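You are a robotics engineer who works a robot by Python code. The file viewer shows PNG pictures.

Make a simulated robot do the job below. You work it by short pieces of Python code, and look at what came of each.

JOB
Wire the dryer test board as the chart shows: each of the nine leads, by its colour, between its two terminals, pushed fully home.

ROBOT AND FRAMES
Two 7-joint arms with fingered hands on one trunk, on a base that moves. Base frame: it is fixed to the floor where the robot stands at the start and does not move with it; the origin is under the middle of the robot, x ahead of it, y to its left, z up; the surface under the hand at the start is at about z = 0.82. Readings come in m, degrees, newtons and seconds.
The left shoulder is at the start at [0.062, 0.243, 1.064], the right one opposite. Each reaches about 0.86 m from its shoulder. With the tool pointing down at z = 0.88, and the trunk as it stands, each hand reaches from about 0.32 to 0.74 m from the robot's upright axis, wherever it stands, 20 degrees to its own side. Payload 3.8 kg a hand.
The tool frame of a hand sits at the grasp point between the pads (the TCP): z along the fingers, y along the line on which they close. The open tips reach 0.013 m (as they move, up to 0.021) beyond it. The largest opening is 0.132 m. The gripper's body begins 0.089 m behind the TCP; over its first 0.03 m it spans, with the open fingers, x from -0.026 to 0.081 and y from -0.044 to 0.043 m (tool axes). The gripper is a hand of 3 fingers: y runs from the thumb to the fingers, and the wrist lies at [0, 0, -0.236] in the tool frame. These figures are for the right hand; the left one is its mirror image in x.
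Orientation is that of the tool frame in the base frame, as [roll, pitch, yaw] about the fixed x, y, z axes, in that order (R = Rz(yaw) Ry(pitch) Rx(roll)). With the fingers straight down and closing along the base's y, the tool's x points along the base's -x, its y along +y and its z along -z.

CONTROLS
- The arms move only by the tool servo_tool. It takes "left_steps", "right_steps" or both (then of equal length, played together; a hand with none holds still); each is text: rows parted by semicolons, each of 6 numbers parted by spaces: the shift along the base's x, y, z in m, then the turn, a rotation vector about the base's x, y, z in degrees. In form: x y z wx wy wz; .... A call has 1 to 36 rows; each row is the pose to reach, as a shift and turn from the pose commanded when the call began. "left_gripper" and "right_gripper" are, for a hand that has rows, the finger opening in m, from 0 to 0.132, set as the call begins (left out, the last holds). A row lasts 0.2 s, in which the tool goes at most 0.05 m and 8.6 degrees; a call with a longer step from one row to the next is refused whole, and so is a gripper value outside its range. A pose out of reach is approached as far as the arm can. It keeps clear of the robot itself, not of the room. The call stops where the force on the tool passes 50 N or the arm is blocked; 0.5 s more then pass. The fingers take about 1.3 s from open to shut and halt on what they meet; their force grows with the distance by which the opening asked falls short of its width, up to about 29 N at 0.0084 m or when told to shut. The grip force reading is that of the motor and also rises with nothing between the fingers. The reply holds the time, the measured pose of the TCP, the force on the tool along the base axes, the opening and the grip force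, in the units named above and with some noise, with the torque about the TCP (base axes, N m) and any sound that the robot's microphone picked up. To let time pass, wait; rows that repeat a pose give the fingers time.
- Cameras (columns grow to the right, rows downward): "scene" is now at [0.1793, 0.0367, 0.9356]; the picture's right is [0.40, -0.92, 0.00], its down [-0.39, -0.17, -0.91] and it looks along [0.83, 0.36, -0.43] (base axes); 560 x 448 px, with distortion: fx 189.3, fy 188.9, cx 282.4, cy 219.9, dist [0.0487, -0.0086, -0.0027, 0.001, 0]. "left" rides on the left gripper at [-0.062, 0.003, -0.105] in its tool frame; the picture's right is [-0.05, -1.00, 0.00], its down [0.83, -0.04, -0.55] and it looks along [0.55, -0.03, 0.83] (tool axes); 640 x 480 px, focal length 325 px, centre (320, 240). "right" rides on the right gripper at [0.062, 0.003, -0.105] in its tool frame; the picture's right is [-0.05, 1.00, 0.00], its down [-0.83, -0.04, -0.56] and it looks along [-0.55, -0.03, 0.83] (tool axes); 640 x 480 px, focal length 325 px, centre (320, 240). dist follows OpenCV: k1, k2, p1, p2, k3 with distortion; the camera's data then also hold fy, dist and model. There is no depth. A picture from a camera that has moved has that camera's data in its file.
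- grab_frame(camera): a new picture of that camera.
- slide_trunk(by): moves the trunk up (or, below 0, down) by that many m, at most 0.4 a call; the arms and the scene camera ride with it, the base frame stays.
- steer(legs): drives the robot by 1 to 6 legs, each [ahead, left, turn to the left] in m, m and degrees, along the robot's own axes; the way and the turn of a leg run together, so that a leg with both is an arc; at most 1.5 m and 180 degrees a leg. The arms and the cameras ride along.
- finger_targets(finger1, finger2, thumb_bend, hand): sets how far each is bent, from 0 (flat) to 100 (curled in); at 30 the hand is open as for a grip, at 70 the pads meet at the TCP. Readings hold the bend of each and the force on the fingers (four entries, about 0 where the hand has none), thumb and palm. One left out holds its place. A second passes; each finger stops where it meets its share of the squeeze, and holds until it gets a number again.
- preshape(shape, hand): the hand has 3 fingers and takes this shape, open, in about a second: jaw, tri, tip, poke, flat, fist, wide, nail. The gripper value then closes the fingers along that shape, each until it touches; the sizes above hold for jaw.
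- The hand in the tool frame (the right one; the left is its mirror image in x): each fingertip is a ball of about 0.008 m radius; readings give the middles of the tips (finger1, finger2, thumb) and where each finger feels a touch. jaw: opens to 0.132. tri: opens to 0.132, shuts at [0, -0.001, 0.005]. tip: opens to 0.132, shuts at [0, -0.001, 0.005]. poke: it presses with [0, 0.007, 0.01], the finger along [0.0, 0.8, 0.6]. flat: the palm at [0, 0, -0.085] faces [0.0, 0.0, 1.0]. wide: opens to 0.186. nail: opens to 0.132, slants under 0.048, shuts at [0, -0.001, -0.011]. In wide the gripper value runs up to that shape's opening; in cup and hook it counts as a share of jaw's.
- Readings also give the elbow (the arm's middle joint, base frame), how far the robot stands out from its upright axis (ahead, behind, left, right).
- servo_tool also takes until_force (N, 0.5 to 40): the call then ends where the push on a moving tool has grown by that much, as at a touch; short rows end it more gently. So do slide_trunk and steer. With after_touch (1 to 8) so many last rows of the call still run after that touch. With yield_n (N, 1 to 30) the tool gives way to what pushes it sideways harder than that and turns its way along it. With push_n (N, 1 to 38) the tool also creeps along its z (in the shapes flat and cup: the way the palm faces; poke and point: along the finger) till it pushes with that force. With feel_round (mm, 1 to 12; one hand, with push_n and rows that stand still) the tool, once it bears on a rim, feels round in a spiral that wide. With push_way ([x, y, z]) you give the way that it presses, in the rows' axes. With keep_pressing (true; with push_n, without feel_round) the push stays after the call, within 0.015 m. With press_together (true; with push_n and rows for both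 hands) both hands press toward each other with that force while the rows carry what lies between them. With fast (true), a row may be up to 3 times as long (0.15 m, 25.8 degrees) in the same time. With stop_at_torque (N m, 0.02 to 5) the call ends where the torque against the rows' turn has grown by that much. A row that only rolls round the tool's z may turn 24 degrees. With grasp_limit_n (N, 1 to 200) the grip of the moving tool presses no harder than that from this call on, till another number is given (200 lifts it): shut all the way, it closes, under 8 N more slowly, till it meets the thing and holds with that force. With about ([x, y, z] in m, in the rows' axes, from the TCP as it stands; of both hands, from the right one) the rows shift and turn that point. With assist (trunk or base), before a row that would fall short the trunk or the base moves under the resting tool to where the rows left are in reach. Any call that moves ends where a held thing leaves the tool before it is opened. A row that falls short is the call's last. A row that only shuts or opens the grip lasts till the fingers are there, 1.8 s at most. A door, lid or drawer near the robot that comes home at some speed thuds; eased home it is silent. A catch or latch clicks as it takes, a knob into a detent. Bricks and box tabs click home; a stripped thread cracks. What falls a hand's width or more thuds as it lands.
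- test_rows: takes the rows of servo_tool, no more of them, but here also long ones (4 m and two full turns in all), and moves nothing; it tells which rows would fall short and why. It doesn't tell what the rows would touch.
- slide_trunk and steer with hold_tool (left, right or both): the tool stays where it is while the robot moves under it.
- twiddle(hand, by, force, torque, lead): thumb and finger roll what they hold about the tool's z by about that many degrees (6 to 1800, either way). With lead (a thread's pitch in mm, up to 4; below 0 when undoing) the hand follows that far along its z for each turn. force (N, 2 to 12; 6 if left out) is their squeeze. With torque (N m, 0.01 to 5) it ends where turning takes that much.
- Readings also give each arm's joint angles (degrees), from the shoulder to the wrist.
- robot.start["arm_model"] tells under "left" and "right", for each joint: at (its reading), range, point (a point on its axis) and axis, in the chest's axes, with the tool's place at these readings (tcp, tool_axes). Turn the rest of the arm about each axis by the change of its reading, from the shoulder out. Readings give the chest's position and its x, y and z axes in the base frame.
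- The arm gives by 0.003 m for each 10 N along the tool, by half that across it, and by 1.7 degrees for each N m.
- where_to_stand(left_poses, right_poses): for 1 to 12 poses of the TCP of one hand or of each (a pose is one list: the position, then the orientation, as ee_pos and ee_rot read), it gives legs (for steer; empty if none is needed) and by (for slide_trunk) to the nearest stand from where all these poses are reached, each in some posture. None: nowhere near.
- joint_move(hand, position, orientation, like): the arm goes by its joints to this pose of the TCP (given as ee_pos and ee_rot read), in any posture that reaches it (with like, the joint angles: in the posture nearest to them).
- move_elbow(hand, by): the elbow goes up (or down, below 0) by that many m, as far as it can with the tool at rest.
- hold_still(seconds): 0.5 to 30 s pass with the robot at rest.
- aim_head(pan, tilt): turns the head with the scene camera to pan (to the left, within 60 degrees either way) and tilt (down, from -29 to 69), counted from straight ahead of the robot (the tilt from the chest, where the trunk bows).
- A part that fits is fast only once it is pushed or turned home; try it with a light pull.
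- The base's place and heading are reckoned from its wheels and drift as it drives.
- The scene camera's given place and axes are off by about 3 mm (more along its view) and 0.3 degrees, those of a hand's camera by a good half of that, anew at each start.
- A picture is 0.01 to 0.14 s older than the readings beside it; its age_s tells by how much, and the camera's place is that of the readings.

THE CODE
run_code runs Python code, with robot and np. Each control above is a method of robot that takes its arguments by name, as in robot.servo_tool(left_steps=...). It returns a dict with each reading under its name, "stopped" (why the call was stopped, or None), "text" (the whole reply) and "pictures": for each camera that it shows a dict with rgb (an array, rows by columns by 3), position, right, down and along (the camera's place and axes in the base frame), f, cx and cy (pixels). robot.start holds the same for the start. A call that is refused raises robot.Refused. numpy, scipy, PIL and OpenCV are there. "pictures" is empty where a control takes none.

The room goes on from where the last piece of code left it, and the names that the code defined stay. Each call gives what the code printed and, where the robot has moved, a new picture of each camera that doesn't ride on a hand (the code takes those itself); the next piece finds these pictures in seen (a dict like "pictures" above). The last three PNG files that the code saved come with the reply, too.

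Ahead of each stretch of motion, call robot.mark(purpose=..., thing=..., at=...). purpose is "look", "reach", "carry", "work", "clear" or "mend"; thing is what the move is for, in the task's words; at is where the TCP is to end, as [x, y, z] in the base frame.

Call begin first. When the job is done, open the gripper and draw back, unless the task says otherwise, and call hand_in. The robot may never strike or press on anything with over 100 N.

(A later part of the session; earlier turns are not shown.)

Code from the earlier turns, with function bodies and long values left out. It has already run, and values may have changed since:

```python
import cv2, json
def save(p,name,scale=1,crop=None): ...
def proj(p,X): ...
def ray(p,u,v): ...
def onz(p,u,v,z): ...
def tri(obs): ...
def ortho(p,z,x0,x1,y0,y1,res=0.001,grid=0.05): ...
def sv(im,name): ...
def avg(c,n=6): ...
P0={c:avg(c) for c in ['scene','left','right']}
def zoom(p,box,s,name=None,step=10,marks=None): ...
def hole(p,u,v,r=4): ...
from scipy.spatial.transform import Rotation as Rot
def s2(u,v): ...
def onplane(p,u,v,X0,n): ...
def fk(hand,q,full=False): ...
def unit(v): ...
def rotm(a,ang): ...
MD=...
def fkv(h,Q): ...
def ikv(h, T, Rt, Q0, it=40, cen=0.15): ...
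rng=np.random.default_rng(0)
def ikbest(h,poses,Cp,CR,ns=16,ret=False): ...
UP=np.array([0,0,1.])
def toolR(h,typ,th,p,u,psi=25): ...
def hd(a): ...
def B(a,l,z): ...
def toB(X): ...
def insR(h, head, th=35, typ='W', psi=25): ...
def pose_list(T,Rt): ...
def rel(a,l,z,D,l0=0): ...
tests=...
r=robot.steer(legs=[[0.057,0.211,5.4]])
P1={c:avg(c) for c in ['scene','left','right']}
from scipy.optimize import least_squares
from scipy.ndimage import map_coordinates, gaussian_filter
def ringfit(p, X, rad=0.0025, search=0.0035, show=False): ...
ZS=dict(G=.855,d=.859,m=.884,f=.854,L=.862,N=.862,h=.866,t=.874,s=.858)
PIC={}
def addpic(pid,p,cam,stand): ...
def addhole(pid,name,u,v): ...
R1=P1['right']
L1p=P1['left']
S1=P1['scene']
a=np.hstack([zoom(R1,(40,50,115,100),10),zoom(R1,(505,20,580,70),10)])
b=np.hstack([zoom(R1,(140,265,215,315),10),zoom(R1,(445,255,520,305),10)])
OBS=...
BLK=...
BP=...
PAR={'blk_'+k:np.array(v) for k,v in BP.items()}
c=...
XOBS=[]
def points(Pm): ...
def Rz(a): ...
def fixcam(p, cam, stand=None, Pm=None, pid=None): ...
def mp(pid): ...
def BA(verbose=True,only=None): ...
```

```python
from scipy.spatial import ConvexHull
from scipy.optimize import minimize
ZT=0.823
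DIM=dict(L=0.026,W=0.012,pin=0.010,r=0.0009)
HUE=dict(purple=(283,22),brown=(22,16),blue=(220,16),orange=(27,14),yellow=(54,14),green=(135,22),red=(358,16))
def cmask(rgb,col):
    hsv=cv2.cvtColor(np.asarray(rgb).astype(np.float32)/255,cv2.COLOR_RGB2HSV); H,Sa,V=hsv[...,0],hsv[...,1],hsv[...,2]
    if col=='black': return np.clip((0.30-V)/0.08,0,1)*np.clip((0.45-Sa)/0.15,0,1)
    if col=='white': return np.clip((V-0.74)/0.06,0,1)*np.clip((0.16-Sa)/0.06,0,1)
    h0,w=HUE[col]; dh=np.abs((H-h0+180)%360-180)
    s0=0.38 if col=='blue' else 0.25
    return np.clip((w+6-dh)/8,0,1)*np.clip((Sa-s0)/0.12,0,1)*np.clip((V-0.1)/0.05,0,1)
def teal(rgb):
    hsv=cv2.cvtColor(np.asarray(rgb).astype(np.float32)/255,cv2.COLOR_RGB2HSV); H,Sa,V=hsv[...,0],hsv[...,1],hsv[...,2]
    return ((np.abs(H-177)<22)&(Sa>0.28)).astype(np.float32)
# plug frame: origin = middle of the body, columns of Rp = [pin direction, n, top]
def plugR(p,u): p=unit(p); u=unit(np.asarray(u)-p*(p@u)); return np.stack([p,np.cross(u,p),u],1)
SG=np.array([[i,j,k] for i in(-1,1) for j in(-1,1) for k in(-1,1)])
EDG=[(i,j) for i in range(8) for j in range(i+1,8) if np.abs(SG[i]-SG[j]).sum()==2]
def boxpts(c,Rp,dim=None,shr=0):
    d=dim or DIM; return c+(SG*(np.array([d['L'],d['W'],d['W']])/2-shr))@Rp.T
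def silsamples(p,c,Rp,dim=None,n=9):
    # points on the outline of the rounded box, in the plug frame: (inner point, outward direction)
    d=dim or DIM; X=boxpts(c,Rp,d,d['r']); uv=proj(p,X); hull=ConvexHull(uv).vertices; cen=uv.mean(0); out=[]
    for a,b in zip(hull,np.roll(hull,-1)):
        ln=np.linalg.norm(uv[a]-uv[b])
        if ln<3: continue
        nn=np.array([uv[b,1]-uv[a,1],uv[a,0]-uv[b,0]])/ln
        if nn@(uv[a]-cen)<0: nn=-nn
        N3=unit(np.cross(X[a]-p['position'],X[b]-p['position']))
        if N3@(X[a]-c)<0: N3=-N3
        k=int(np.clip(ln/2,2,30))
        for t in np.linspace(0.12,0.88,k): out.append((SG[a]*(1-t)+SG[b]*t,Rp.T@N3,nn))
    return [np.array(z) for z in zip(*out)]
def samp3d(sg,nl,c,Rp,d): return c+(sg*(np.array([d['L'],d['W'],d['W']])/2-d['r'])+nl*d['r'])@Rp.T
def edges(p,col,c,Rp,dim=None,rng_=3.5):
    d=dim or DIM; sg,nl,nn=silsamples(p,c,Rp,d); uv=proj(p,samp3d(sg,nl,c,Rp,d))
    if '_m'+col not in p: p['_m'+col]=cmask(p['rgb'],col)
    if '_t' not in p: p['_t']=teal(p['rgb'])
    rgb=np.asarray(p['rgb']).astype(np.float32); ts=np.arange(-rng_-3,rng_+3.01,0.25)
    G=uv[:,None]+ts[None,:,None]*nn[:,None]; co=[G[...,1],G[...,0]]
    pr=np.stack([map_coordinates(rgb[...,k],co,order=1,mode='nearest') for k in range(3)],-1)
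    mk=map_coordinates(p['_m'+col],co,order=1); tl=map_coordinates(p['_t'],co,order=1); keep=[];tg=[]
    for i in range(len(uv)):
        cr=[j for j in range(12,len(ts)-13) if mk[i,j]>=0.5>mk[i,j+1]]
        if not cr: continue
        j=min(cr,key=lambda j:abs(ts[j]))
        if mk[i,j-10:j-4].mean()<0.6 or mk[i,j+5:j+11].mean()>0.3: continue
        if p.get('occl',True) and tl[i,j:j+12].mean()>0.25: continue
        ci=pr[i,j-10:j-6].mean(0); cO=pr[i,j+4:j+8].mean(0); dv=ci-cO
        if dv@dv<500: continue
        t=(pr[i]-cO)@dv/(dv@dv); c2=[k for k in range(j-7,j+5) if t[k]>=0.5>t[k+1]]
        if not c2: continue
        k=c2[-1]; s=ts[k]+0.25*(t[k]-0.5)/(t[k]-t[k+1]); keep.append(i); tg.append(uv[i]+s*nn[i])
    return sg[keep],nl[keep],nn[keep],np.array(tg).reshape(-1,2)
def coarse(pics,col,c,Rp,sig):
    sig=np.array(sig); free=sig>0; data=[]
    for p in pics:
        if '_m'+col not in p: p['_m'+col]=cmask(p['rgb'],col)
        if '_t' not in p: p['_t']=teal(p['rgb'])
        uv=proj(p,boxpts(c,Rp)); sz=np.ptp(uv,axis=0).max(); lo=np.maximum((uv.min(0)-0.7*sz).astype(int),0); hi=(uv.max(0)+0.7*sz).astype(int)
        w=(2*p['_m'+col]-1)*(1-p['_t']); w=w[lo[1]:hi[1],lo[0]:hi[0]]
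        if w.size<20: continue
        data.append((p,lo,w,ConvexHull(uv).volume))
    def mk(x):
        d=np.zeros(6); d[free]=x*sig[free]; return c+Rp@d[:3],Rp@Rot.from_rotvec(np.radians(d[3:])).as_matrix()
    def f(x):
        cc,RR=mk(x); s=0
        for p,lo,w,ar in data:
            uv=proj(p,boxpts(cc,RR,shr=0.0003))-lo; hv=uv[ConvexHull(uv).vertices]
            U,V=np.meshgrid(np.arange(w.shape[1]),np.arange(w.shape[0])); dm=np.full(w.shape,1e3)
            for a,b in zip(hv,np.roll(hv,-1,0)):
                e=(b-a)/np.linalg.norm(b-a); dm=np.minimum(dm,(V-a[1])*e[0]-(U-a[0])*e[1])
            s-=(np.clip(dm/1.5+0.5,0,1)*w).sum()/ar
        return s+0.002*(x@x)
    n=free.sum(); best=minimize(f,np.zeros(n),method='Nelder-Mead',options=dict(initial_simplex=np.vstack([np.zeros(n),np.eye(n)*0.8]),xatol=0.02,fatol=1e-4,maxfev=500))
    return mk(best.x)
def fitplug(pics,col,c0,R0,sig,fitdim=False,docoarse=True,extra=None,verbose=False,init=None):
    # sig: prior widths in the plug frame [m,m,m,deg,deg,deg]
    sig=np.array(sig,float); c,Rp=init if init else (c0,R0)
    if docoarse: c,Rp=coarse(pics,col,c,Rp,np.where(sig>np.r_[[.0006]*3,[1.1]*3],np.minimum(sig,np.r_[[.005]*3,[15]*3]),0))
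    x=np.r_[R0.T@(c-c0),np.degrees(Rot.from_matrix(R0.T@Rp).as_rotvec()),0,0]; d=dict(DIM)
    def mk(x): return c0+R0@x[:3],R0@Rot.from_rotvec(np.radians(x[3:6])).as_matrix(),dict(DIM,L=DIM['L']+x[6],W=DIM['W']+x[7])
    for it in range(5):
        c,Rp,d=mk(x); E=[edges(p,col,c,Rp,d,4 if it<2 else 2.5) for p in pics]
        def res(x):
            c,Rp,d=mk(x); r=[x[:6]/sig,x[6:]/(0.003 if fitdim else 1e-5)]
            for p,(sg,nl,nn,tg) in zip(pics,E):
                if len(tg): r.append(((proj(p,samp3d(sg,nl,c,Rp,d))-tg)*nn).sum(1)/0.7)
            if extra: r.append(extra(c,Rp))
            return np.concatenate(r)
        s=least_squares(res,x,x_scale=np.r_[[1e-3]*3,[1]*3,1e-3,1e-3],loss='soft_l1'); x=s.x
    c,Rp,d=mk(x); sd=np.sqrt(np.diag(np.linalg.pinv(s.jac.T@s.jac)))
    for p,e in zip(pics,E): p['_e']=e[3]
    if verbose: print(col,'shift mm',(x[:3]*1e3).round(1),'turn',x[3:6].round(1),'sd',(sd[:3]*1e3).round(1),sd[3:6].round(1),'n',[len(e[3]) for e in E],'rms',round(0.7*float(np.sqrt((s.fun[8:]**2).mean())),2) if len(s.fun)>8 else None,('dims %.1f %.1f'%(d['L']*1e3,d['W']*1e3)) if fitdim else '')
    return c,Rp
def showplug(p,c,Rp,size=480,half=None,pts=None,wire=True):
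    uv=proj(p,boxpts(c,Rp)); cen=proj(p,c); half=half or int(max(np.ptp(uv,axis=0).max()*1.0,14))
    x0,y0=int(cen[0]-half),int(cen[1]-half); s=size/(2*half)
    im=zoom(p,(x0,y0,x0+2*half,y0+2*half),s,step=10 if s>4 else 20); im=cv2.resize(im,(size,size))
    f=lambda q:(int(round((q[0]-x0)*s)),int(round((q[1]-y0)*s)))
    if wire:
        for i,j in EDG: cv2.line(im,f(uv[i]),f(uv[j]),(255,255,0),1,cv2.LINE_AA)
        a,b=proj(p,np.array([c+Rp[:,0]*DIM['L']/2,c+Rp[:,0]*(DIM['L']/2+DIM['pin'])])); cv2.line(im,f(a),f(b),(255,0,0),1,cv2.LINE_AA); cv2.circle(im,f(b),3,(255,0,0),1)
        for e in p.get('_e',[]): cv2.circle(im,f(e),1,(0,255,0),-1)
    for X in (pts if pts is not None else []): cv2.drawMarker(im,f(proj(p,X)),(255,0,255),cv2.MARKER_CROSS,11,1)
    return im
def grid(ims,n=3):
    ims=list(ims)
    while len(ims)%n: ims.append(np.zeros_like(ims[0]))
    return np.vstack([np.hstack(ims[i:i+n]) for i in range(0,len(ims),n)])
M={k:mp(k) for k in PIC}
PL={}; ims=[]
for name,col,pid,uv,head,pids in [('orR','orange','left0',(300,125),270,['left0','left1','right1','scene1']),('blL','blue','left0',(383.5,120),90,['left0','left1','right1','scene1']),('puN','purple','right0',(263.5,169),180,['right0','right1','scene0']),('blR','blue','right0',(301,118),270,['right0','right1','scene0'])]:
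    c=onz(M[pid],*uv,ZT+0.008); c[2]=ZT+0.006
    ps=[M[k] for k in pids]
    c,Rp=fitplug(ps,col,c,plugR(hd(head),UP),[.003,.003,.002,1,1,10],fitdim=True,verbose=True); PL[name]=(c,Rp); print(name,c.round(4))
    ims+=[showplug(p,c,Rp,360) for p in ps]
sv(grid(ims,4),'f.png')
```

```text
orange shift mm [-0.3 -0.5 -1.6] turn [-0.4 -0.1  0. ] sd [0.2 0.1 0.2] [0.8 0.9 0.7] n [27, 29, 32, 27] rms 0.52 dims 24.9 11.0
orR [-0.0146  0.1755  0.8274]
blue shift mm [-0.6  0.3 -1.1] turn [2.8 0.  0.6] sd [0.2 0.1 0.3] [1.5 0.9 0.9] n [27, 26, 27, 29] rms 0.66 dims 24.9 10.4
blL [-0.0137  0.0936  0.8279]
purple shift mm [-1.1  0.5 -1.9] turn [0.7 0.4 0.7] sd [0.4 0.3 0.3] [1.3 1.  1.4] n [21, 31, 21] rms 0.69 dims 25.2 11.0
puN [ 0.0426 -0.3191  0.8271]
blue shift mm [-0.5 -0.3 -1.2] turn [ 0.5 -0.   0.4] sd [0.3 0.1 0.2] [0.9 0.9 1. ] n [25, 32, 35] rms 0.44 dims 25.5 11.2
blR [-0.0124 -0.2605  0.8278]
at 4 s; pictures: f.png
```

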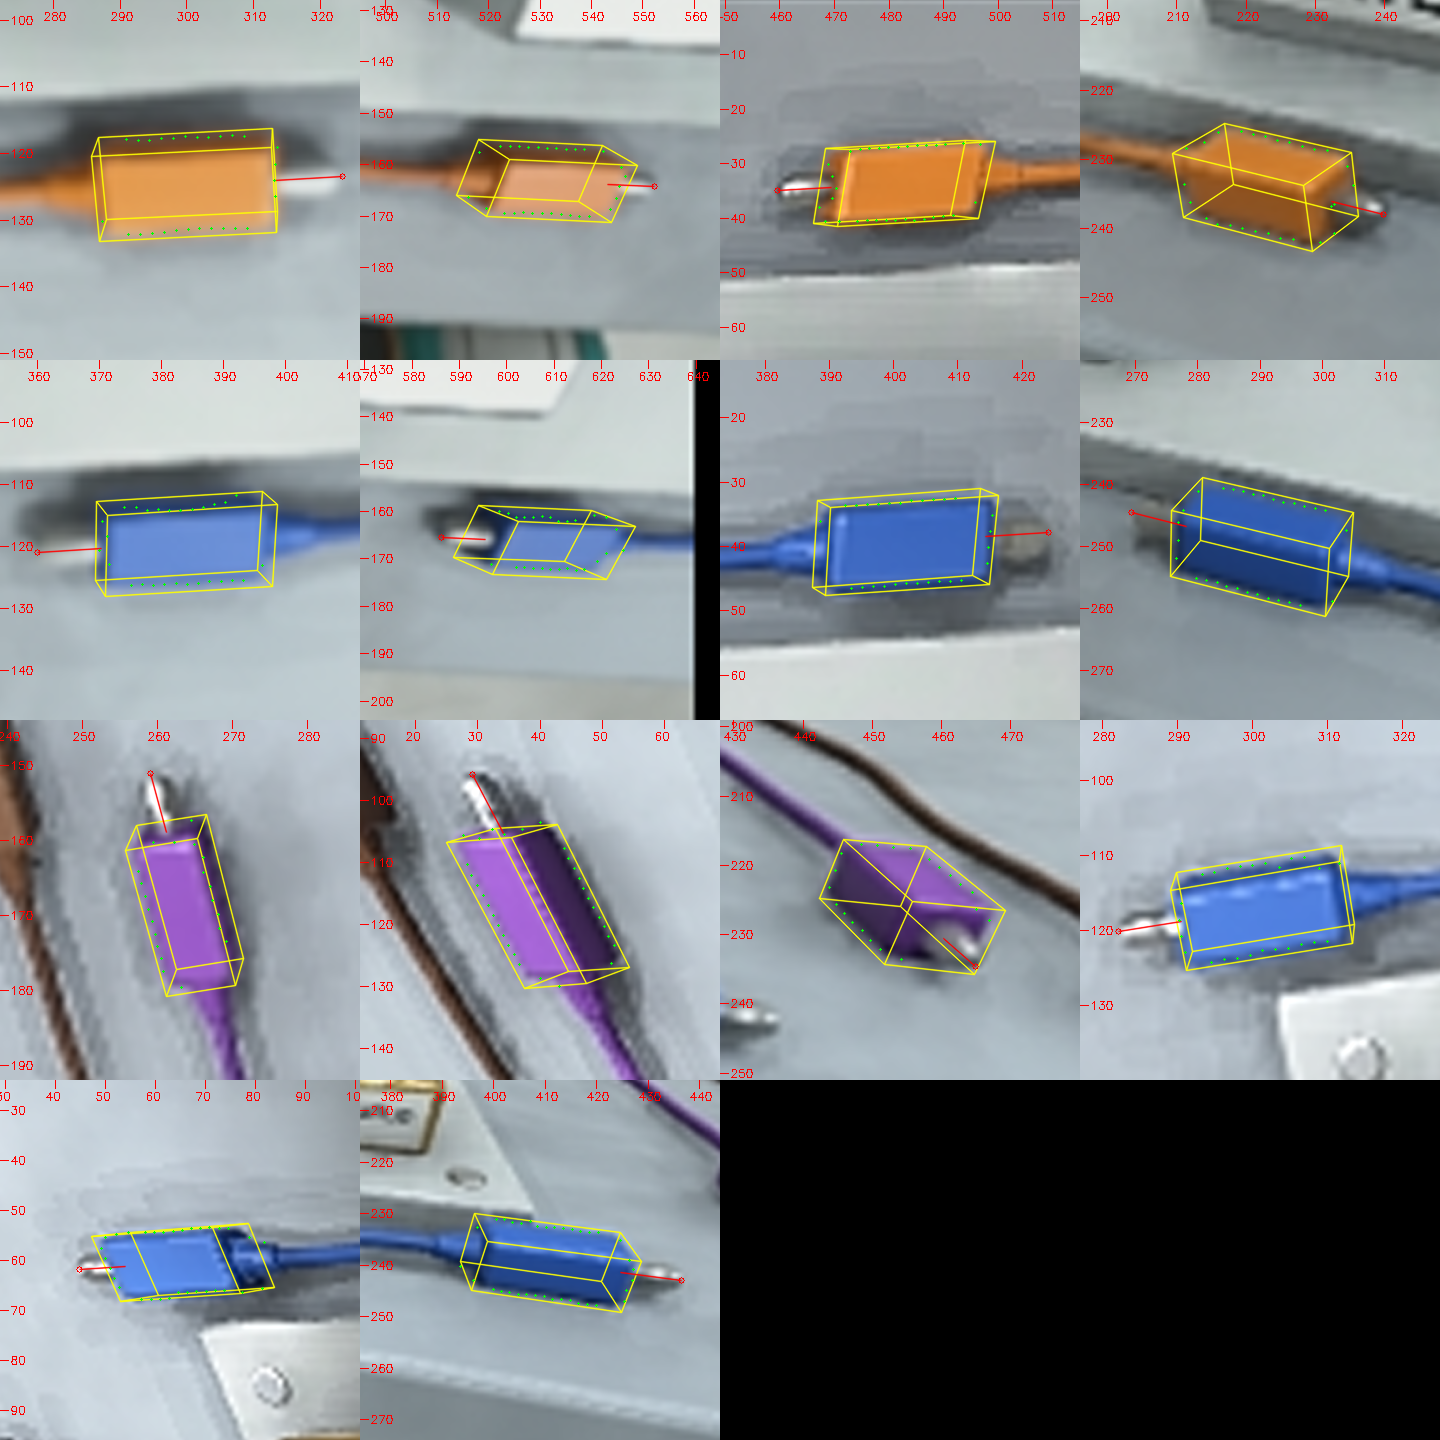

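```python
from scipy.interpolate import PchipInterpolator, CubicSpline
from scipy.spatial.transform import Slerp
DIM.update(L=0.0255,W=0.0112); ZT=0.822
ST=dict(stand=1,r=r)
def m2b(T,Rt=None):
    s=PAR['st_%d'%ST['stand']]; Rs=Rz(s[2]); Tb=Rs@np.asarray(T)+[s[0],s[1],0]
    return Tb if Rt is None else (Tb,Rs@Rt)
def b2m(T,Rt=None):
    s=PAR['st_%d'%ST['stand']]; Rs=Rz(s[2]); Tm=Rs.T@(np.asarray(T)-[s[0],s[1],0])
    return Tm if Rt is None else (Tm,Rs.T@Rt)
def v2b(v): return Rz(PAR['st_%d'%ST['stand']][2])@np.asarray(v,float)
def v2m(v): return Rz(PAR['st_%d'%ST['stand']][2]).T@np.asarray(v,float)
def curb(h,r=None): r=r or ST['r']; return np.array(r[h+'_ee_pos']),Rot.from_euler('xyz',r[h+'_ee_rot'],degrees=True).as_matrix()
def cur(h,r=None): return b2m(*curb(h,r))
def dense(wps,n=200):
    T=np.array([w[0] for w in wps]); Rr=Rot.from_matrix(np.array([w[1] for w in wps]))
    seg=[max(np.linalg.norm(T[i+1]-T[i])/0.045,np.degrees((Rr[i+1]*Rr[i].inv()).magnitude())/7.8,1e-3) for i in range(len(T)-1)]
    s=np.r_[0,np.cumsum(seg)]; ss=np.linspace(0,s[-1],n)
    Td=PchipInterpolator(s,T)(ss) if len(T)>2 else np.array([np.interp(ss,s,T[:,k]) for k in range(3)]).T
    q=Rr.as_quat()
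    for i in range(1,len(q)):
        if q[i]@q[i-1]<0: q[i]*=-1
    Rd=Rot.from_quat(PchipInterpolator(s,q)(ss)) if len(T)>2 else Slerp(s,Rr)(np.clip(ss,0,s[-1]))
    return Td,Rd
def cost(Td,Rd,vmax): return np.r_[0,np.cumsum(np.maximum(np.linalg.norm(np.diff(Td,axis=0),axis=1)/vmax,np.degrees((Rd[1:]*Rd[:-1].inv()).magnitude())/8.0)+1e-9)]
def plan(paths,vmax=0.04,nmin=2,n=None):
    # paths: {hand: [waypoints in map frame]} -> {hand: [poses]}, eased, equal length
    Dn={h:dense([cur(h)]+list(w)) for h,w in paths.items()}; C={h:cost(*Dn[h],vmax) for h in Dn}
    N=n or max(nmin,int(np.ceil(max(c[-1] for c in C.values())+2.2)))
    w=np.ones(N); 
    if N>=5: w[0]=w[-1]=0.35; w[1]=w[-2]=0.7
    elif N>=3: w[0]=w[-1]=0.5
    f=np.cumsum(w)/w.sum(); out={}
    for h in Dn:
        Td,Rd=Dn[h]; idx=np.interp(f*C[h][-1],C[h],np.arange(len(Td))); idx=np.clip(idx,0,len(Td)-1)
        Rs=Slerp(np.arange(len(Td)),Rd)(idx).as_matrix(); Ts=np.array([np.interp(idx,np.arange(len(Td)),Td[:,k]) for k in range(3)]).T
        out[h]=list(zip(Ts,Rs))
    return out
def rows(h,poses,start=None):
    T0,R0=start or cur(h); out=[]
    for T,Rt in poses:
        d=v2b(T-T0); w=v2b(Rot.from_matrix(Rt@R0.T).as_rotvec(degrees=True))
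        out.append('%.5f %.5f %.5f %.3f %.3f %.3f'%(*d,*w))
    return '; '.join(out)
def test(pl):
    k={}
    for h,ps in pl.items():
        if len(ps)>36: ps=[ps[int(i)] for i in np.linspace(0,len(ps)-1,36)]
        k[h+'_steps']=rows(h,ps)
    return robot.test_rows(**k)['text']
def brief(r,hs=('left','right')):
    print('t',r.get('t'),'stopped:',r['stopped'],{k:v for k,v in r.items() if not k.startswith(('left_','right_')) and k not in('t','text','stopped','pictures','trunk travel left (down, up)','robot x, y, heading','stands out','chest position','chest axes','head pan, tilt')})
    known=('t:','left_','right_','trunk travel','robot x','stands out','chest ','head pan')
    for ln in r['text'].split('\n'):
        if not ln.startswith(known): print('  >>',ln)
    for h in hs:
        T,Rt=cur(h,r); print(' ',h,'map',T.round(4),'z',Rt[:,2].round(2),'F',v2m(r[h+'_force']).round(1),'gap',r[h+'_finger_gap'],'grip',r[h+'_gripper_force'],'bend',r[h+'_bend'],'ff',r[h+'_finger forces']); print('     tips',r[h+'_fingertips'],'q',r[h+'_joint angles'],{k:v for k,v in r.items() if k.startswith(h) and 'touch' in k})
def run(pl,quiet=False,**kw):
    N=len(next(iter(pl.values()))); k=int(np.ceil(N/36)); cuts=np.linspace(0,N,k+1).astype(int); start={h:cur(h) for h in pl}
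    for a,b in zip(cuts[:-1],cuts[1:]):
        r=robot.servo_tool(**{h+'_steps':rows(h,pl[h][a:b],start[h]) for h in pl},**kw); ST['r']=r
        start={h:pl[h][b-1] for h in pl}
        if r['stopped']: break
    if not quiet:
        brief(r,list(pl))
        for h in pl:
            T,Rt=cur(h); print('   off target mm',((T-pl[h][-1][0])*1e3).round(1),'deg',round(np.degrees(Rot.from_matrix(Rt@pl[h][-1][1].T).magnitude()),2))
    return r
def mark(purpose,thing,T): robot.mark(purpose=purpose,thing=thing,at=[round(float(x),4) for x in m2b(T)])
sv(np.vstack([ortho(M['right1'],0.86,-0.05,0.42,-0.4,0.4,0.0005,0.05),ortho(M['right1'],0.833,-0.05,0.42,-0.4,0.4,0.0005,0.05)]),'o.png')
def spin(wa,wb,sgn,k=3):
    # waypoints from pose a to pose b, yawing about the vertical the chosen way round
    Rr=wb[1]@wa[1].T; q=Rot.from_matrix(Rr).as_quat(); yaw=2*np.arctan2(q[2],q[3]); yaw=(yaw+np.pi)%(2*np.pi)-np.pi
    if sgn and np.sign(yaw)!=sgn: yaw+=sgn*2*np.pi
    rest=Rot.from_matrix((Rz(yaw)@wa[1]).T@wb[1]).as_rotvec()
    return [(wa[0]+(wb[0]-wa[0])*t,Rz(yaw*t)@wa[1]@Rot.from_rotvec(rest*t).as_matrix()) for t in np.arange(1,k+1)/k]
c,Rp=PL['puN']; Rg=toolR('right','W',33,hd(180.5),UP,psi=26)
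pre=(c+[0.005,0,0.075],Rg)
for sg in (1,-1):
    pl=plan({'right':spin(cur('right'),pre,sg,4)+[(c+[0.005,0,0.008],Rg)]}); print(sg,len(pl['right']),test(pl))
sc,Q,el=ikbest('right',[m2b(c+[0.005,0,0.008],Rg)],np.array(r['chest position']),np.array(r['chest axes']).T,ns=40); print(sc,Q.round(),b2m(el[0]))
```

```text
1 24 right hand would fall short: row 20, 21, 22, 23, 24 (row 20: joint 6, 7 at its end (1 is at the shoulder); short by 0.018 m and 8.0 degrees; another posture of the arm reaches the last pose; with assist the robot looks for a place from which the rows are in reach)
right fingertips at the last pose, as now bent (base frame): [[0.453, -0.141, 0.843], [0.434, -0.132, 0.855], [0.484, 0.003, 0.814]]
-1 31 right hand would fall short: row 25, 26, 27, 28, 29, 30, 31 (row 25: joint 6, 7 at its end (1 is at the shoulder); short by 0.004 m and 36.0 degrees; another posture of the arm reaches the last pose; with assist the robot looks for a place from which the rows are in reach)
right fingertips at the last pose, as now bent (base frame): [[0.453, -0.141, 0.843], [0.434, -0.132, 0.855], [0.484, 0.003, 0.814]]
[21.268079] [[ 115.   81. -101.  100.  -60.   94.  -27.]] [-0.05100116 -0.47960157  1.14110844]
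at 4 s; pictures: scene, o.png
```

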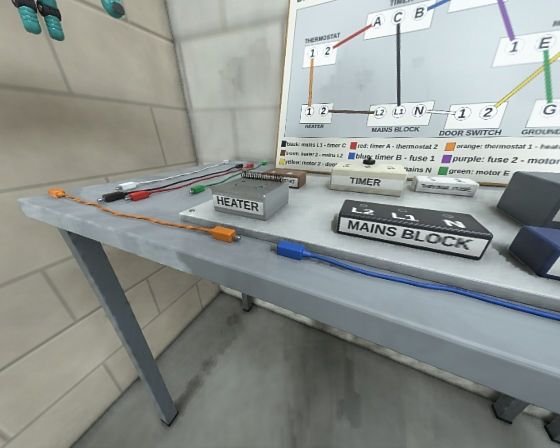

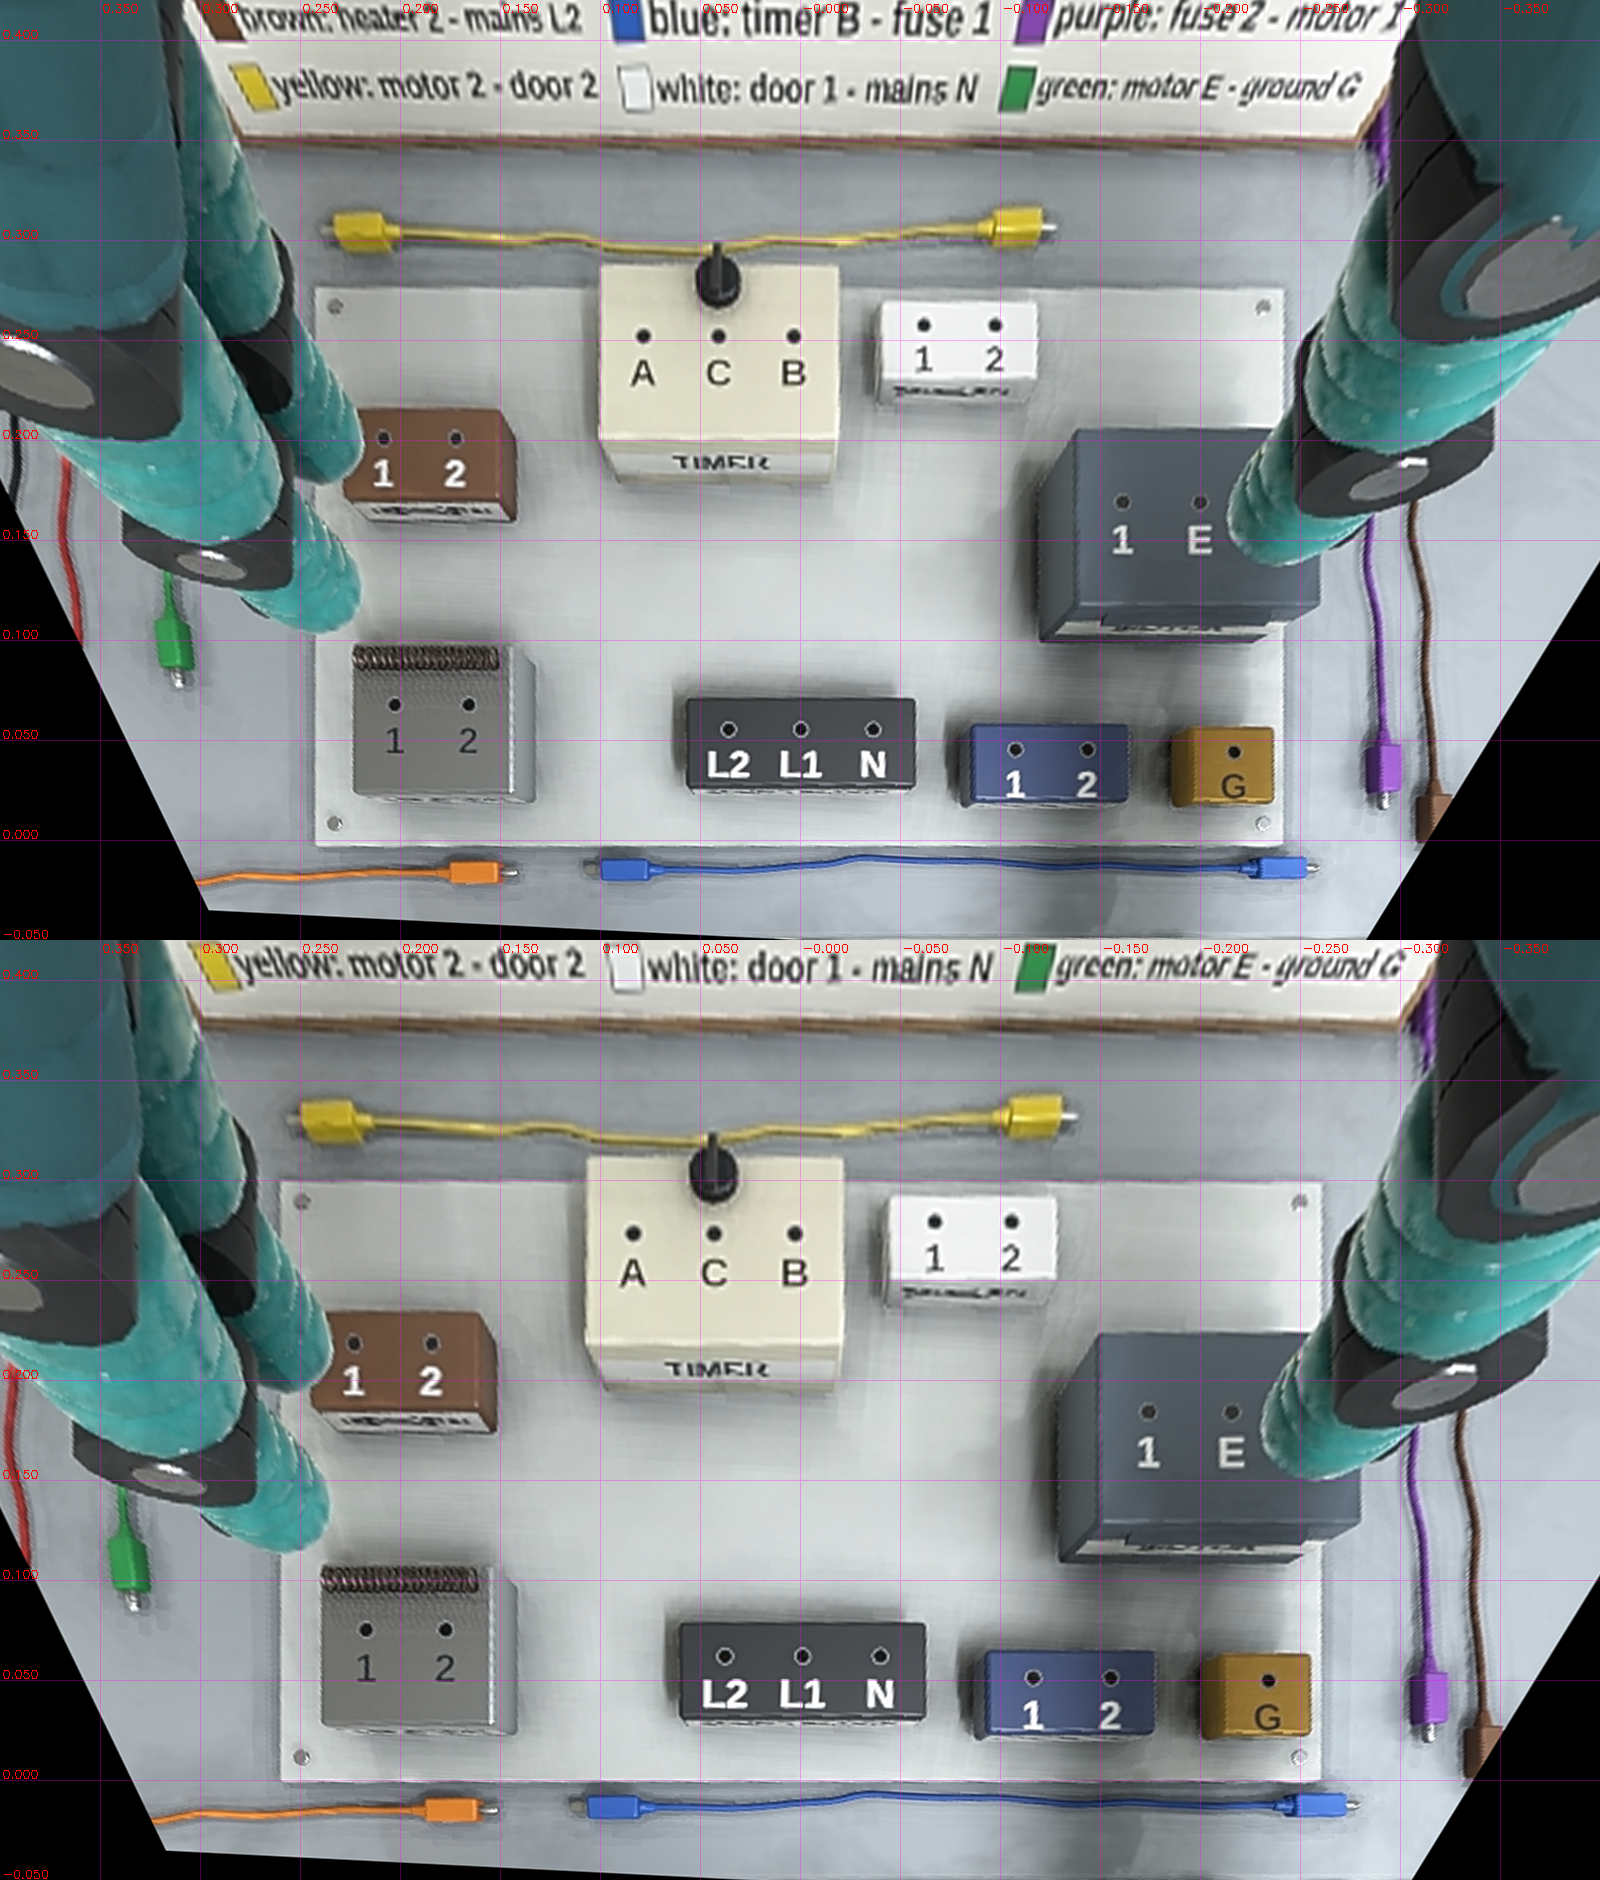

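```python
def chest(r=None):
    r=r or ST['r']; return b2m(np.array(r['chest position']),np.array(r['chest axes']).T)
def branches(h,pose,ch=None,ns=60):
    Cp_,CR_=ch or chest(); Q,ok,marg,el=ikbest(h,[pose],Cp_,CR_,ns=ns,ret=True); out=[]
    for s in (1,-1):
        m=ok&(np.sign(Q[:,5])==s)
        if m.any(): i=np.where(m)[0][marg[m].argmax()]; out.append((int(marg[i]),Q[i].round().astype(int).tolist(),el[i].round(2).tolist()))
        else: out.append(None)
    return out
for h in tests:
    for t in tests[h]: print(h,t[0],branches(h,(np.array(t[1]),t[2])))
```

```text
right purN [(20, [111, 82, -96, 102, -61, 95, -25], [-0.06, -0.48, 1.13]), (20, [121, 81, -109, 102, 122, -90, 152], [-0.05, -0.48, 1.16])]
right brnF [(32, [72, 56, -22, 80, -131, 77, 139], [-0.03, -0.44, 0.96]), (63, [99, 73, -78, 81, 74, -52, -26], [-0.03, -0.47, 1.09])]
right yelR [(19, [119, 11, -100, 22, -97, 95, -130], [0.05, -0.13, 1.07]), (19, [120, 11, -102, 22, 86, -94, 50], [0.05, -0.13, 1.07])]
right bluR [(0, [139, 58, -121, 144, -92, 85, -58], [0.01, -0.36, 1.22]), (0, [139, 59, -121, 144, 88, -85, 122], [0.01, -0.36, 1.22])]
right bluL [(11, [151, 34, -124, 132, -145, 20, -155], [0.01, -0.22, 1.27]), (11, [84, 34, -57, 132, 59, -82, -39], [0.02, -0.31, 0.93])]
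right m1 [(20, [-44, 127, 56, 120, -33, 9, -119], [-0.13, -0.5, 1.18]), (18, [49, 79, -20, 126, 89, -43, 105], [-0.14, -0.53, 1.0])]
right m2 [(27, [-38, 118, 47, 115, -16, 20, -141], [-0.17, -0.52, 1.17]), (24, [33, 81, -3, 120, 106, -46, 86], [-0.19, -0.55, 1.01])]
right G [(17, [-14, 103, 22, 127, -31, 33, -143], [-0.23, -0.56, 1.13]), (16, [2, 90, 14, 128, 129, -42, 54], [-0.25, -0.57, 1.06])]
right d1 [(11, [-49, 125, 57, 133, -31, 9, -132], [-0.14, -0.51, 1.17]), (11, [-54, 124, 62, 133, 141, -10, 55], [-0.14, -0.51, 1.16])]
right d1b [None, None]
right f1 [(11, [95, 59, -73, 120, -153, 65, 13], [0.01, -0.41, 1.04]), (24, [128, 58, -114, 120, 23, -52, -137], [0.03, -0.37, 1.17])]
right f2 [(42, [79, 53, -36, 75, -66, 72, -128], [-0.01, -0.41, 0.97]), (44, [82, 56, -43, 75, 120, -69, 50], [-0.0, -0.42, 0.99])]
right L2 [None, None]
right high [(41, [126, 77, -43, 102, -53, 72, -68], [-0.05, -0.45, 1.2]), (38, [125, 76, -41, 102, 126, -73, 112], [-0.04, -0.45, 1.2])]
right mid [(14, [71, 50, -20, 129, -100, 73, -61], [-0.02, -0.41, 0.94]), (14, [71, 49, -19, 129, 80, -74, 118], [-0.02, -0.41, 0.93])]
left yelR [(32, [118, 19, -95, 34, -47, 57, 63], [0.06, 0.17, 1.08]), (32, [111, 18, -67, 34, 104, -64, -112], [0.06, 0.18, 1.05])]
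left yelL [(26, [121, 37, -107, 53, -94, 88, -123], [0.06, 0.27, 1.12]), (20, [116, 38, -93, 53, 75, -94, 56], [0.06, 0.28, 1.09])]
left orR [(3, [-30, 117, 41, 140, -75, 31, 87], [-0.18, 0.53, 1.18]), (3, [-31, 117, 41, 140, 105, -31, -93], [-0.18, 0.53, 1.18])]
left grN [(18, [118, 72, -107, 82, -57, 97, -38], [-0.02, 0.44, 1.14]), (17, [116, 73, -103, 82, 121, -98, 142], [-0.02, 0.45, 1.13])]
left whF [(34, [104, 63, -88, 37, -70, 47, 109], [0.01, 0.42, 1.08]), (34, [104, 63, -90, 37, 111, -47, -71], [0.01, 0.42, 1.08])]
left f2 [(14, [111, 40, -86, 105, -150, 58, 17], [0.06, 0.29, 1.07]), (34, [132, 36, -112, 104, 30, -46, -138], [0.05, 0.25, 1.17])]
left tB [(29, [74, 54, -40, 115, -125, 54, -45], [-0.02, 0.42, 0.95]), (29, [72, 51, -37, 114, 55, -57, 133], [-0.03, 0.42, 0.94])]
left th1 [(46, [50, 68, -12, 98, -68, 67, -118], [-0.12, 0.51, 0.95]), (46, [50, 68, -12, 98, 113, -66, 62], [-0.12, 0.51, 0.96])]
left h1 [(17, [16, 94, 1, 126, -49, 40, -123], [-0.22, 0.56, 1.07]), (17, [16, 98, -1, 126, 136, -37, 52], [-0.22, 0.56, 1.09])]
left N [None, None]
at 4 s; pictures: none, as the robot has not moved
```

```python
def jpath(h,q1,n=12,ch=None):
    Cp_,CR_=ch or chest(); q0=np.array(ST['r'][h+'_joint angles']); Q=q0+(np.array(q1)-q0)*np.linspace(0,1,n)[:,None]
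    X,Rx,pts,_=fkv(h,Q); return X@CR_.T+Cp_,CR_@Rx,pts@CR_.T+Cp_
def jmove(h,pose,like=None):
    T,Rt=m2b(*pose); k=dict(hand=h,position=[float(x) for x in T],orientation=[float(x) for x in Rot.from_matrix(Rt).as_euler('xyz',degrees=True)])
    if like is not None: k['like']=[float(x) for x in like]
    r=robot.joint_move(**k); ST['r']=r; brief(r,[h]); return r
c,Rp=PL['puN']; TH=36
Rg=toolR('right','W',TH,hd(180.5),UP,psi=26)
pre=(c+[0.02,-0.005,0.12],Rg)
b=branches('right',pre); print(b, branches('right',(c+[0.005,0,0.006],Rg)))
X,Rx,pts=jpath('right',b[1][1]); print(np.c_[X,pts[:,5],pts[:,3]].round(3))
if X[:,2].min()>0.93:
    mark('reach','purple lead, near plug',c+[0.005,0,0.006])
    jmove('right',pre,b[1][1])
    p=avg('right',4); addpic('r2',p,'right',1); save(p,'r.png',2)
```

```text
[(14, [141, -1, 121, 93, 44, 100, -123], [0.02, -0.09, 1.18]), (11, [137, -3, 116, 93, -133, -104, 54], [0.02, -0.08, 1.16])] [(19, [114, 79, -101, 98, -59, 96, -28], [-0.04, -0.47, 1.14]), (21, [118, 78, -107, 98, 123, -94, 151], [-0.04, -0.47, 1.15])]
[[ 0.028  0.009  1.115  0.028  0.01   1.352  0.042 -0.255  1.213]
 [ 0.069  0.054  1.2   -0.012 -0.017  1.411  0.041 -0.239  1.217]
 [ 0.098  0.063  1.313 -0.041 -0.062  1.457  0.04  -0.224  1.219]
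 [ 0.123  0.019  1.422 -0.056 -0.12   1.488  0.039 -0.21   1.219]
 [ 0.153 -0.071  1.496 -0.054 -0.185  1.502  0.038 -0.197  1.217]
 [ 0.191 -0.185  1.508 -0.036 -0.248  1.496  0.038 -0.184  1.214]
 [ 0.232 -0.291  1.452 -0.003 -0.305  1.472  0.038 -0.17   1.208]
 [ 0.258 -0.363  1.34   0.04  -0.348  1.43   0.038 -0.156  1.2  ]
 [ 0.254 -0.39   1.204  0.088 -0.373  1.371  0.036 -0.14   1.19 ]
 [ 0.212 -0.378  1.076  0.136 -0.378  1.3    0.034 -0.124  1.179]
 [ 0.14  -0.348  0.986  0.175 -0.361  1.219  0.03  -0.105  1.167]
 [ 0.062 -0.323  0.943  0.202 -0.325  1.133  0.024 -0.086  1.154]]
Traceback (most recent call last):
  File "code16", line 16, in <module>
    jmove('right',pre,b[1][1])
    ~~~~~^^^^^^^^^^^^^^^^^^^^^
  File "code16", line 8, in jmove
    r=robot.joint_move(**k); ST['r']=r; brief(r,[h]); return r
Refused: it found no way there; nothing moved
at 4 s; pictures: scene
```

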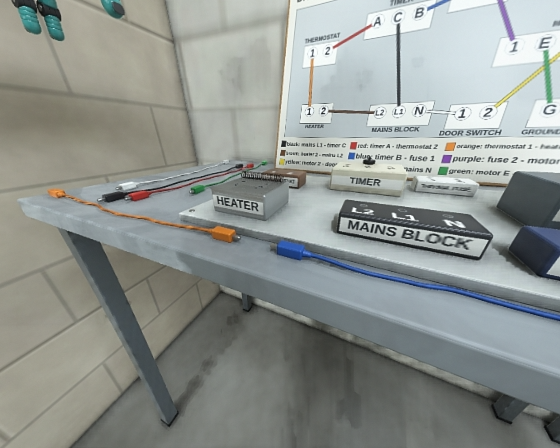

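```python
def near(h,pose,qref,ch=None,ns=24,spread=15):
    Cp_,CR_=ch or chest(); lo,hi=MD[h]['rg'].T
    Q0=np.clip(np.array(qref,float)+rng.normal(0,spread,(ns,7)),lo+3,hi-3)
    Q,err,marg,pts=ikv(h,np.tile(CR_.T@(pose[0]-Cp_),(ns,1)),np.tile(CR_.T@pose[1],(ns,1,1)),Q0)
    ok=(err<0.002)&(np.abs(Q-qref).max(1)<70)
    if not ok.any(): return None
    i=np.where(ok,np.minimum(marg,25)-0.03*np.abs(Q-qref).sum(1),-1e3).argmax()
    return int(marg[i]),Q[i].round(1),(CR_@pts[i,3]+Cp_).round(3)
qg=[118,78,-107,98,123,-94,151]
for th,off in [(36,[0,0,0.06]),(30,[0.01,0,0.08]),(25,[0.0,0,0.10]),(25,[0.02,-0.01,0.09])]:
    print(th,off,near('right',(c+off,toolR('right','W',th,hd(180.5),UP,psi=26)),qg))
pre=(c+[0.01,-0.01,0.10],toolR('right','W',27,hd(180.5),UP,psi=26)); b=near('right',pre,qg); print(b)
X,Rx,pts=jpath('right',b[1]); print(np.c_[X,pts[:,5],pts[:,3]].round(3))
print(test(plan({'right':spin(cur('right'),pre,1,4)})))
```

```text
36 [0, 0, 0.06] (16, array([ 127.4,   81.2, -110.6,   99.7,  127.2,  -98.2,  151.9]), array([-0.055, -0.472,  1.177]))
30 [0.01, 0, 0.08] (17, array([ 130.4,   84.1, -108.5,  102.2,  125. ,  -97.6,  153.6]), array([-0.07 , -0.48 ,  1.186]))
25 [0.0, 0, 0.1] (15, array([ 133.6,   89.1, -106.4,  108.4,  123.2,  -97.3,  157. ]), array([-0.094, -0.494,  1.193]))
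25 [0.02, -0.01, 0.09] (17, array([ 130.6,   87.2, -105.5,  103.4,  121.9,  -97.4,  153.6]), array([-0.083, -0.489,  1.187]))
(15, array([ 132.6,   87.5, -106.9,  103.8,  123.8,  -99.3,  153.8]), array([-0.086, -0.489,  1.191]))
[[ 0.028  0.009  1.115  0.028  0.01   1.352  0.042 -0.255  1.213]
 [ 0.047 -0.015  1.1    0.05  -0.006  1.336  0.038 -0.279  1.215]
 [ 0.063 -0.042  1.084  0.072 -0.025  1.32   0.033 -0.303  1.215]
 [ 0.077 -0.072  1.068  0.093 -0.048  1.303  0.027 -0.326  1.215]
 [ 0.088 -0.103  1.052  0.112 -0.074  1.285  0.019 -0.349  1.215]
 [ 0.095 -0.136  1.035  0.13  -0.104  1.267  0.009 -0.372  1.213]
 [ 0.099 -0.169  1.018  0.145 -0.137  1.247 -0.003 -0.394  1.211]
 [ 0.098 -0.203  1.     0.157 -0.172  1.227 -0.017 -0.415  1.209]
 [ 0.093 -0.237  0.982  0.164 -0.209  1.206 -0.032 -0.436  1.205]
 [ 0.084 -0.269  0.964  0.168 -0.248  1.184 -0.048 -0.455  1.201]
 [ 0.07  -0.3    0.945  0.166 -0.288  1.161 -0.066 -0.473  1.197]
 [ 0.053 -0.329  0.927  0.16  -0.328  1.137 -0.086 -0.489  1.191]]
right hand would fall short: row 19, 20, 21, 22 (row 19: joint 6, 7 at its end (1 is at the shoulder); short by 0.004 m and 2.0 degrees; another posture of the arm reaches the last pose; with assist the robot looks for a place from which the rows are in reach)
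right fingertips at the last pose, as now bent (base frame): [[0.458, -0.15, 0.933], [0.438, -0.142, 0.943], [0.492, -0.007, 0.909]]
at 4 s; pictures: scene
```

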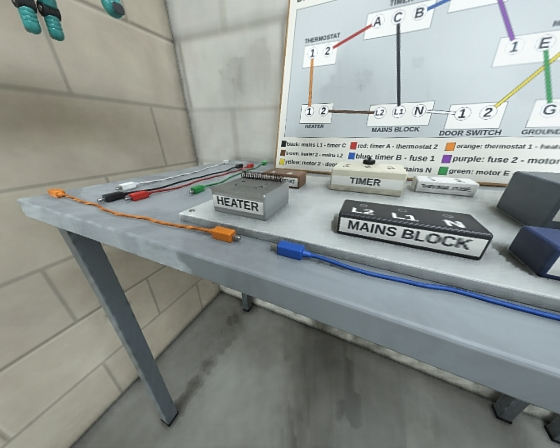

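```python
pre=(c+[0.01,-0.01,0.115],toolR('right','W',27,hd(180.5),UP,psi=26)); b=near('right',pre,qg); print(b)
mark('reach','purple lead, near plug',c+[0.005,0,0.006])
jmove('right',pre,b[1])
p=avg('right',4); addpic('r2',p,'right',1); save(p,'r.png',2)
```

```text
(13, array([ 135.1,   87.7, -107.6,  103.2,  124.9, -101. ,  153.9]), array([-0.089, -0.489,  1.197]))
t 7.3 stopped: None {}
  right map [ 0.0527 -0.3291  0.9414] z [-0.45 -0.01 -0.89] F [ 0.1 -0.  -0.4] gap 0.132 grip 0.1 bend [30.0, 30.0, 30.0] ff [0.0, 0.0, 0.0, 0.1, 0.0, 0.0]
     tips [[0.0121, 0.0741, 0.0051], [-0.0122, 0.0739, 0.0051], [0.0001, -0.0753, 0.0038]] q [131.0, 88.2, -102.3, 103.6, 124.1, -102.3, 154.9] {}
at 7 s; pictures: scene, r.png
```

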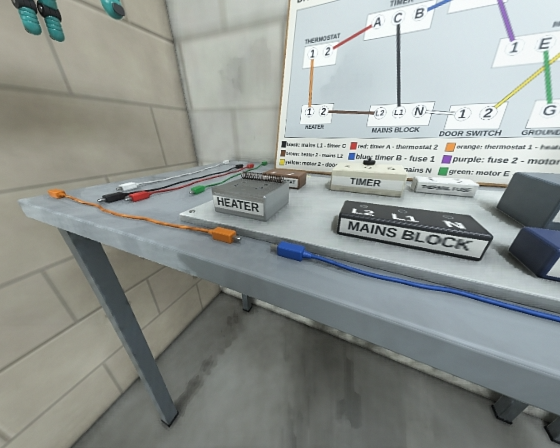

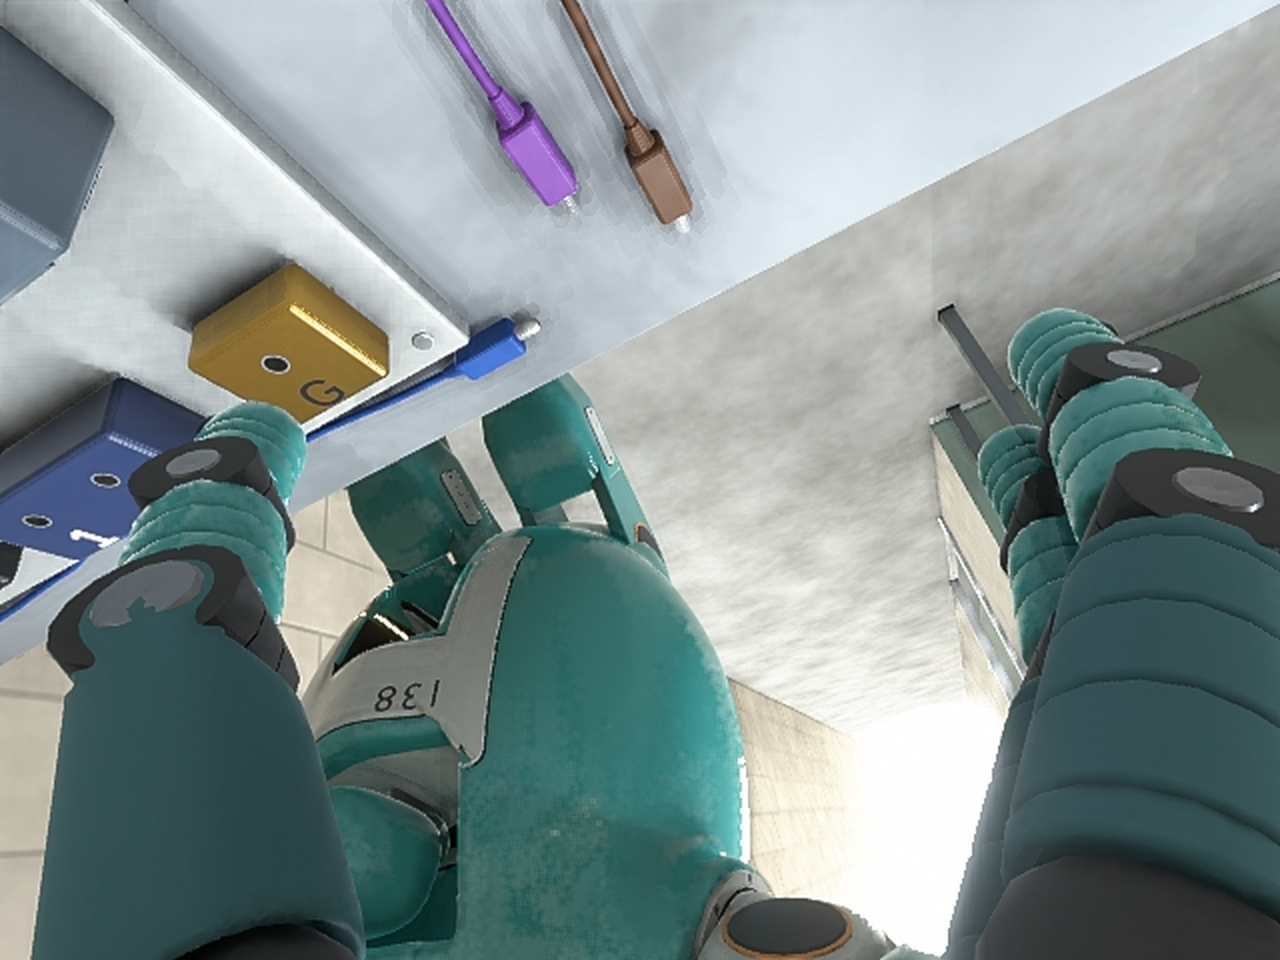

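```python
def autoholes(pid,names,search=0.004,minq=0.5):
    p=mp(pid); pts=points(PAR); out=[]
    for n in names:
        uv=proj(p,pts[n])
        if not(8<uv[0]<p['rgb'].shape[1]-8 and 8<uv[1]<p['rgb'].shape[0]-8): continue
        w,q=ringfit(p,pts[n],search=search)
        if q>minq: OBS.append((pid,n,w[0],w[1],0.3))
        out.append((n,np.round(w-uv,1).tolist(),round(q,2)))
    print(pid,out)
autoholes('r2',['G','d2','d1']); OBS+=[('r2','scFR',211,170.3,.6)]
D_=BA()
c,Rp=fitplug([mp(k) for k in ['r2','right0','right1','scene0']],'purple',*PL['puN'],[.003,.003,.002,1,1,5],fitdim=True,verbose=True); PL['puN']=(c,Rp); print(c,Rp[:,0])
Rg=toolR('right','W',36,Rp[:,0]*[1,1,0],UP,psi=26)
pl=plan({'right':[(c+[0.008,0,0.045],Rg)]},n=7); print(test(pl))
run(pl,right_gripper=0.026)
p=avg('right',4); addpic('r3',p,'right',1); save(p,'r.png',2)
```

```text
Traceback (most recent call last):
  File "code19", line 11, in <module>
    autoholes('r2',['G','d2','d1']); OBS+=[('r2','scFR',211,170.3,.6)]
    ~~~~~~~~~^^^^^^^^^^^^^^^^^^^^^^
  File "code19", line 3, in autoholes
    p=mp(pid); pts=points(PAR); out=[]
  File "code12", line 35, in mp
    def mp(pid): d=PIC[pid]; return fixcam(d['p'],d['cam'],d['stand'],pid=pid)
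                                    ~~~~~~^^^^^^^^^^^^^^^^^^^^^^^^^^^^^^^^^^^^
  File "code12", line 29, in fixcam
    d=Pm['cam_'+cam]+(Pm['pic_'+pid] if pid else 0)
                      ~~^^^^^^^^^^^^
KeyError: 'pic_r2'
at 7 s; pictures: none, as the robot has not moved
```

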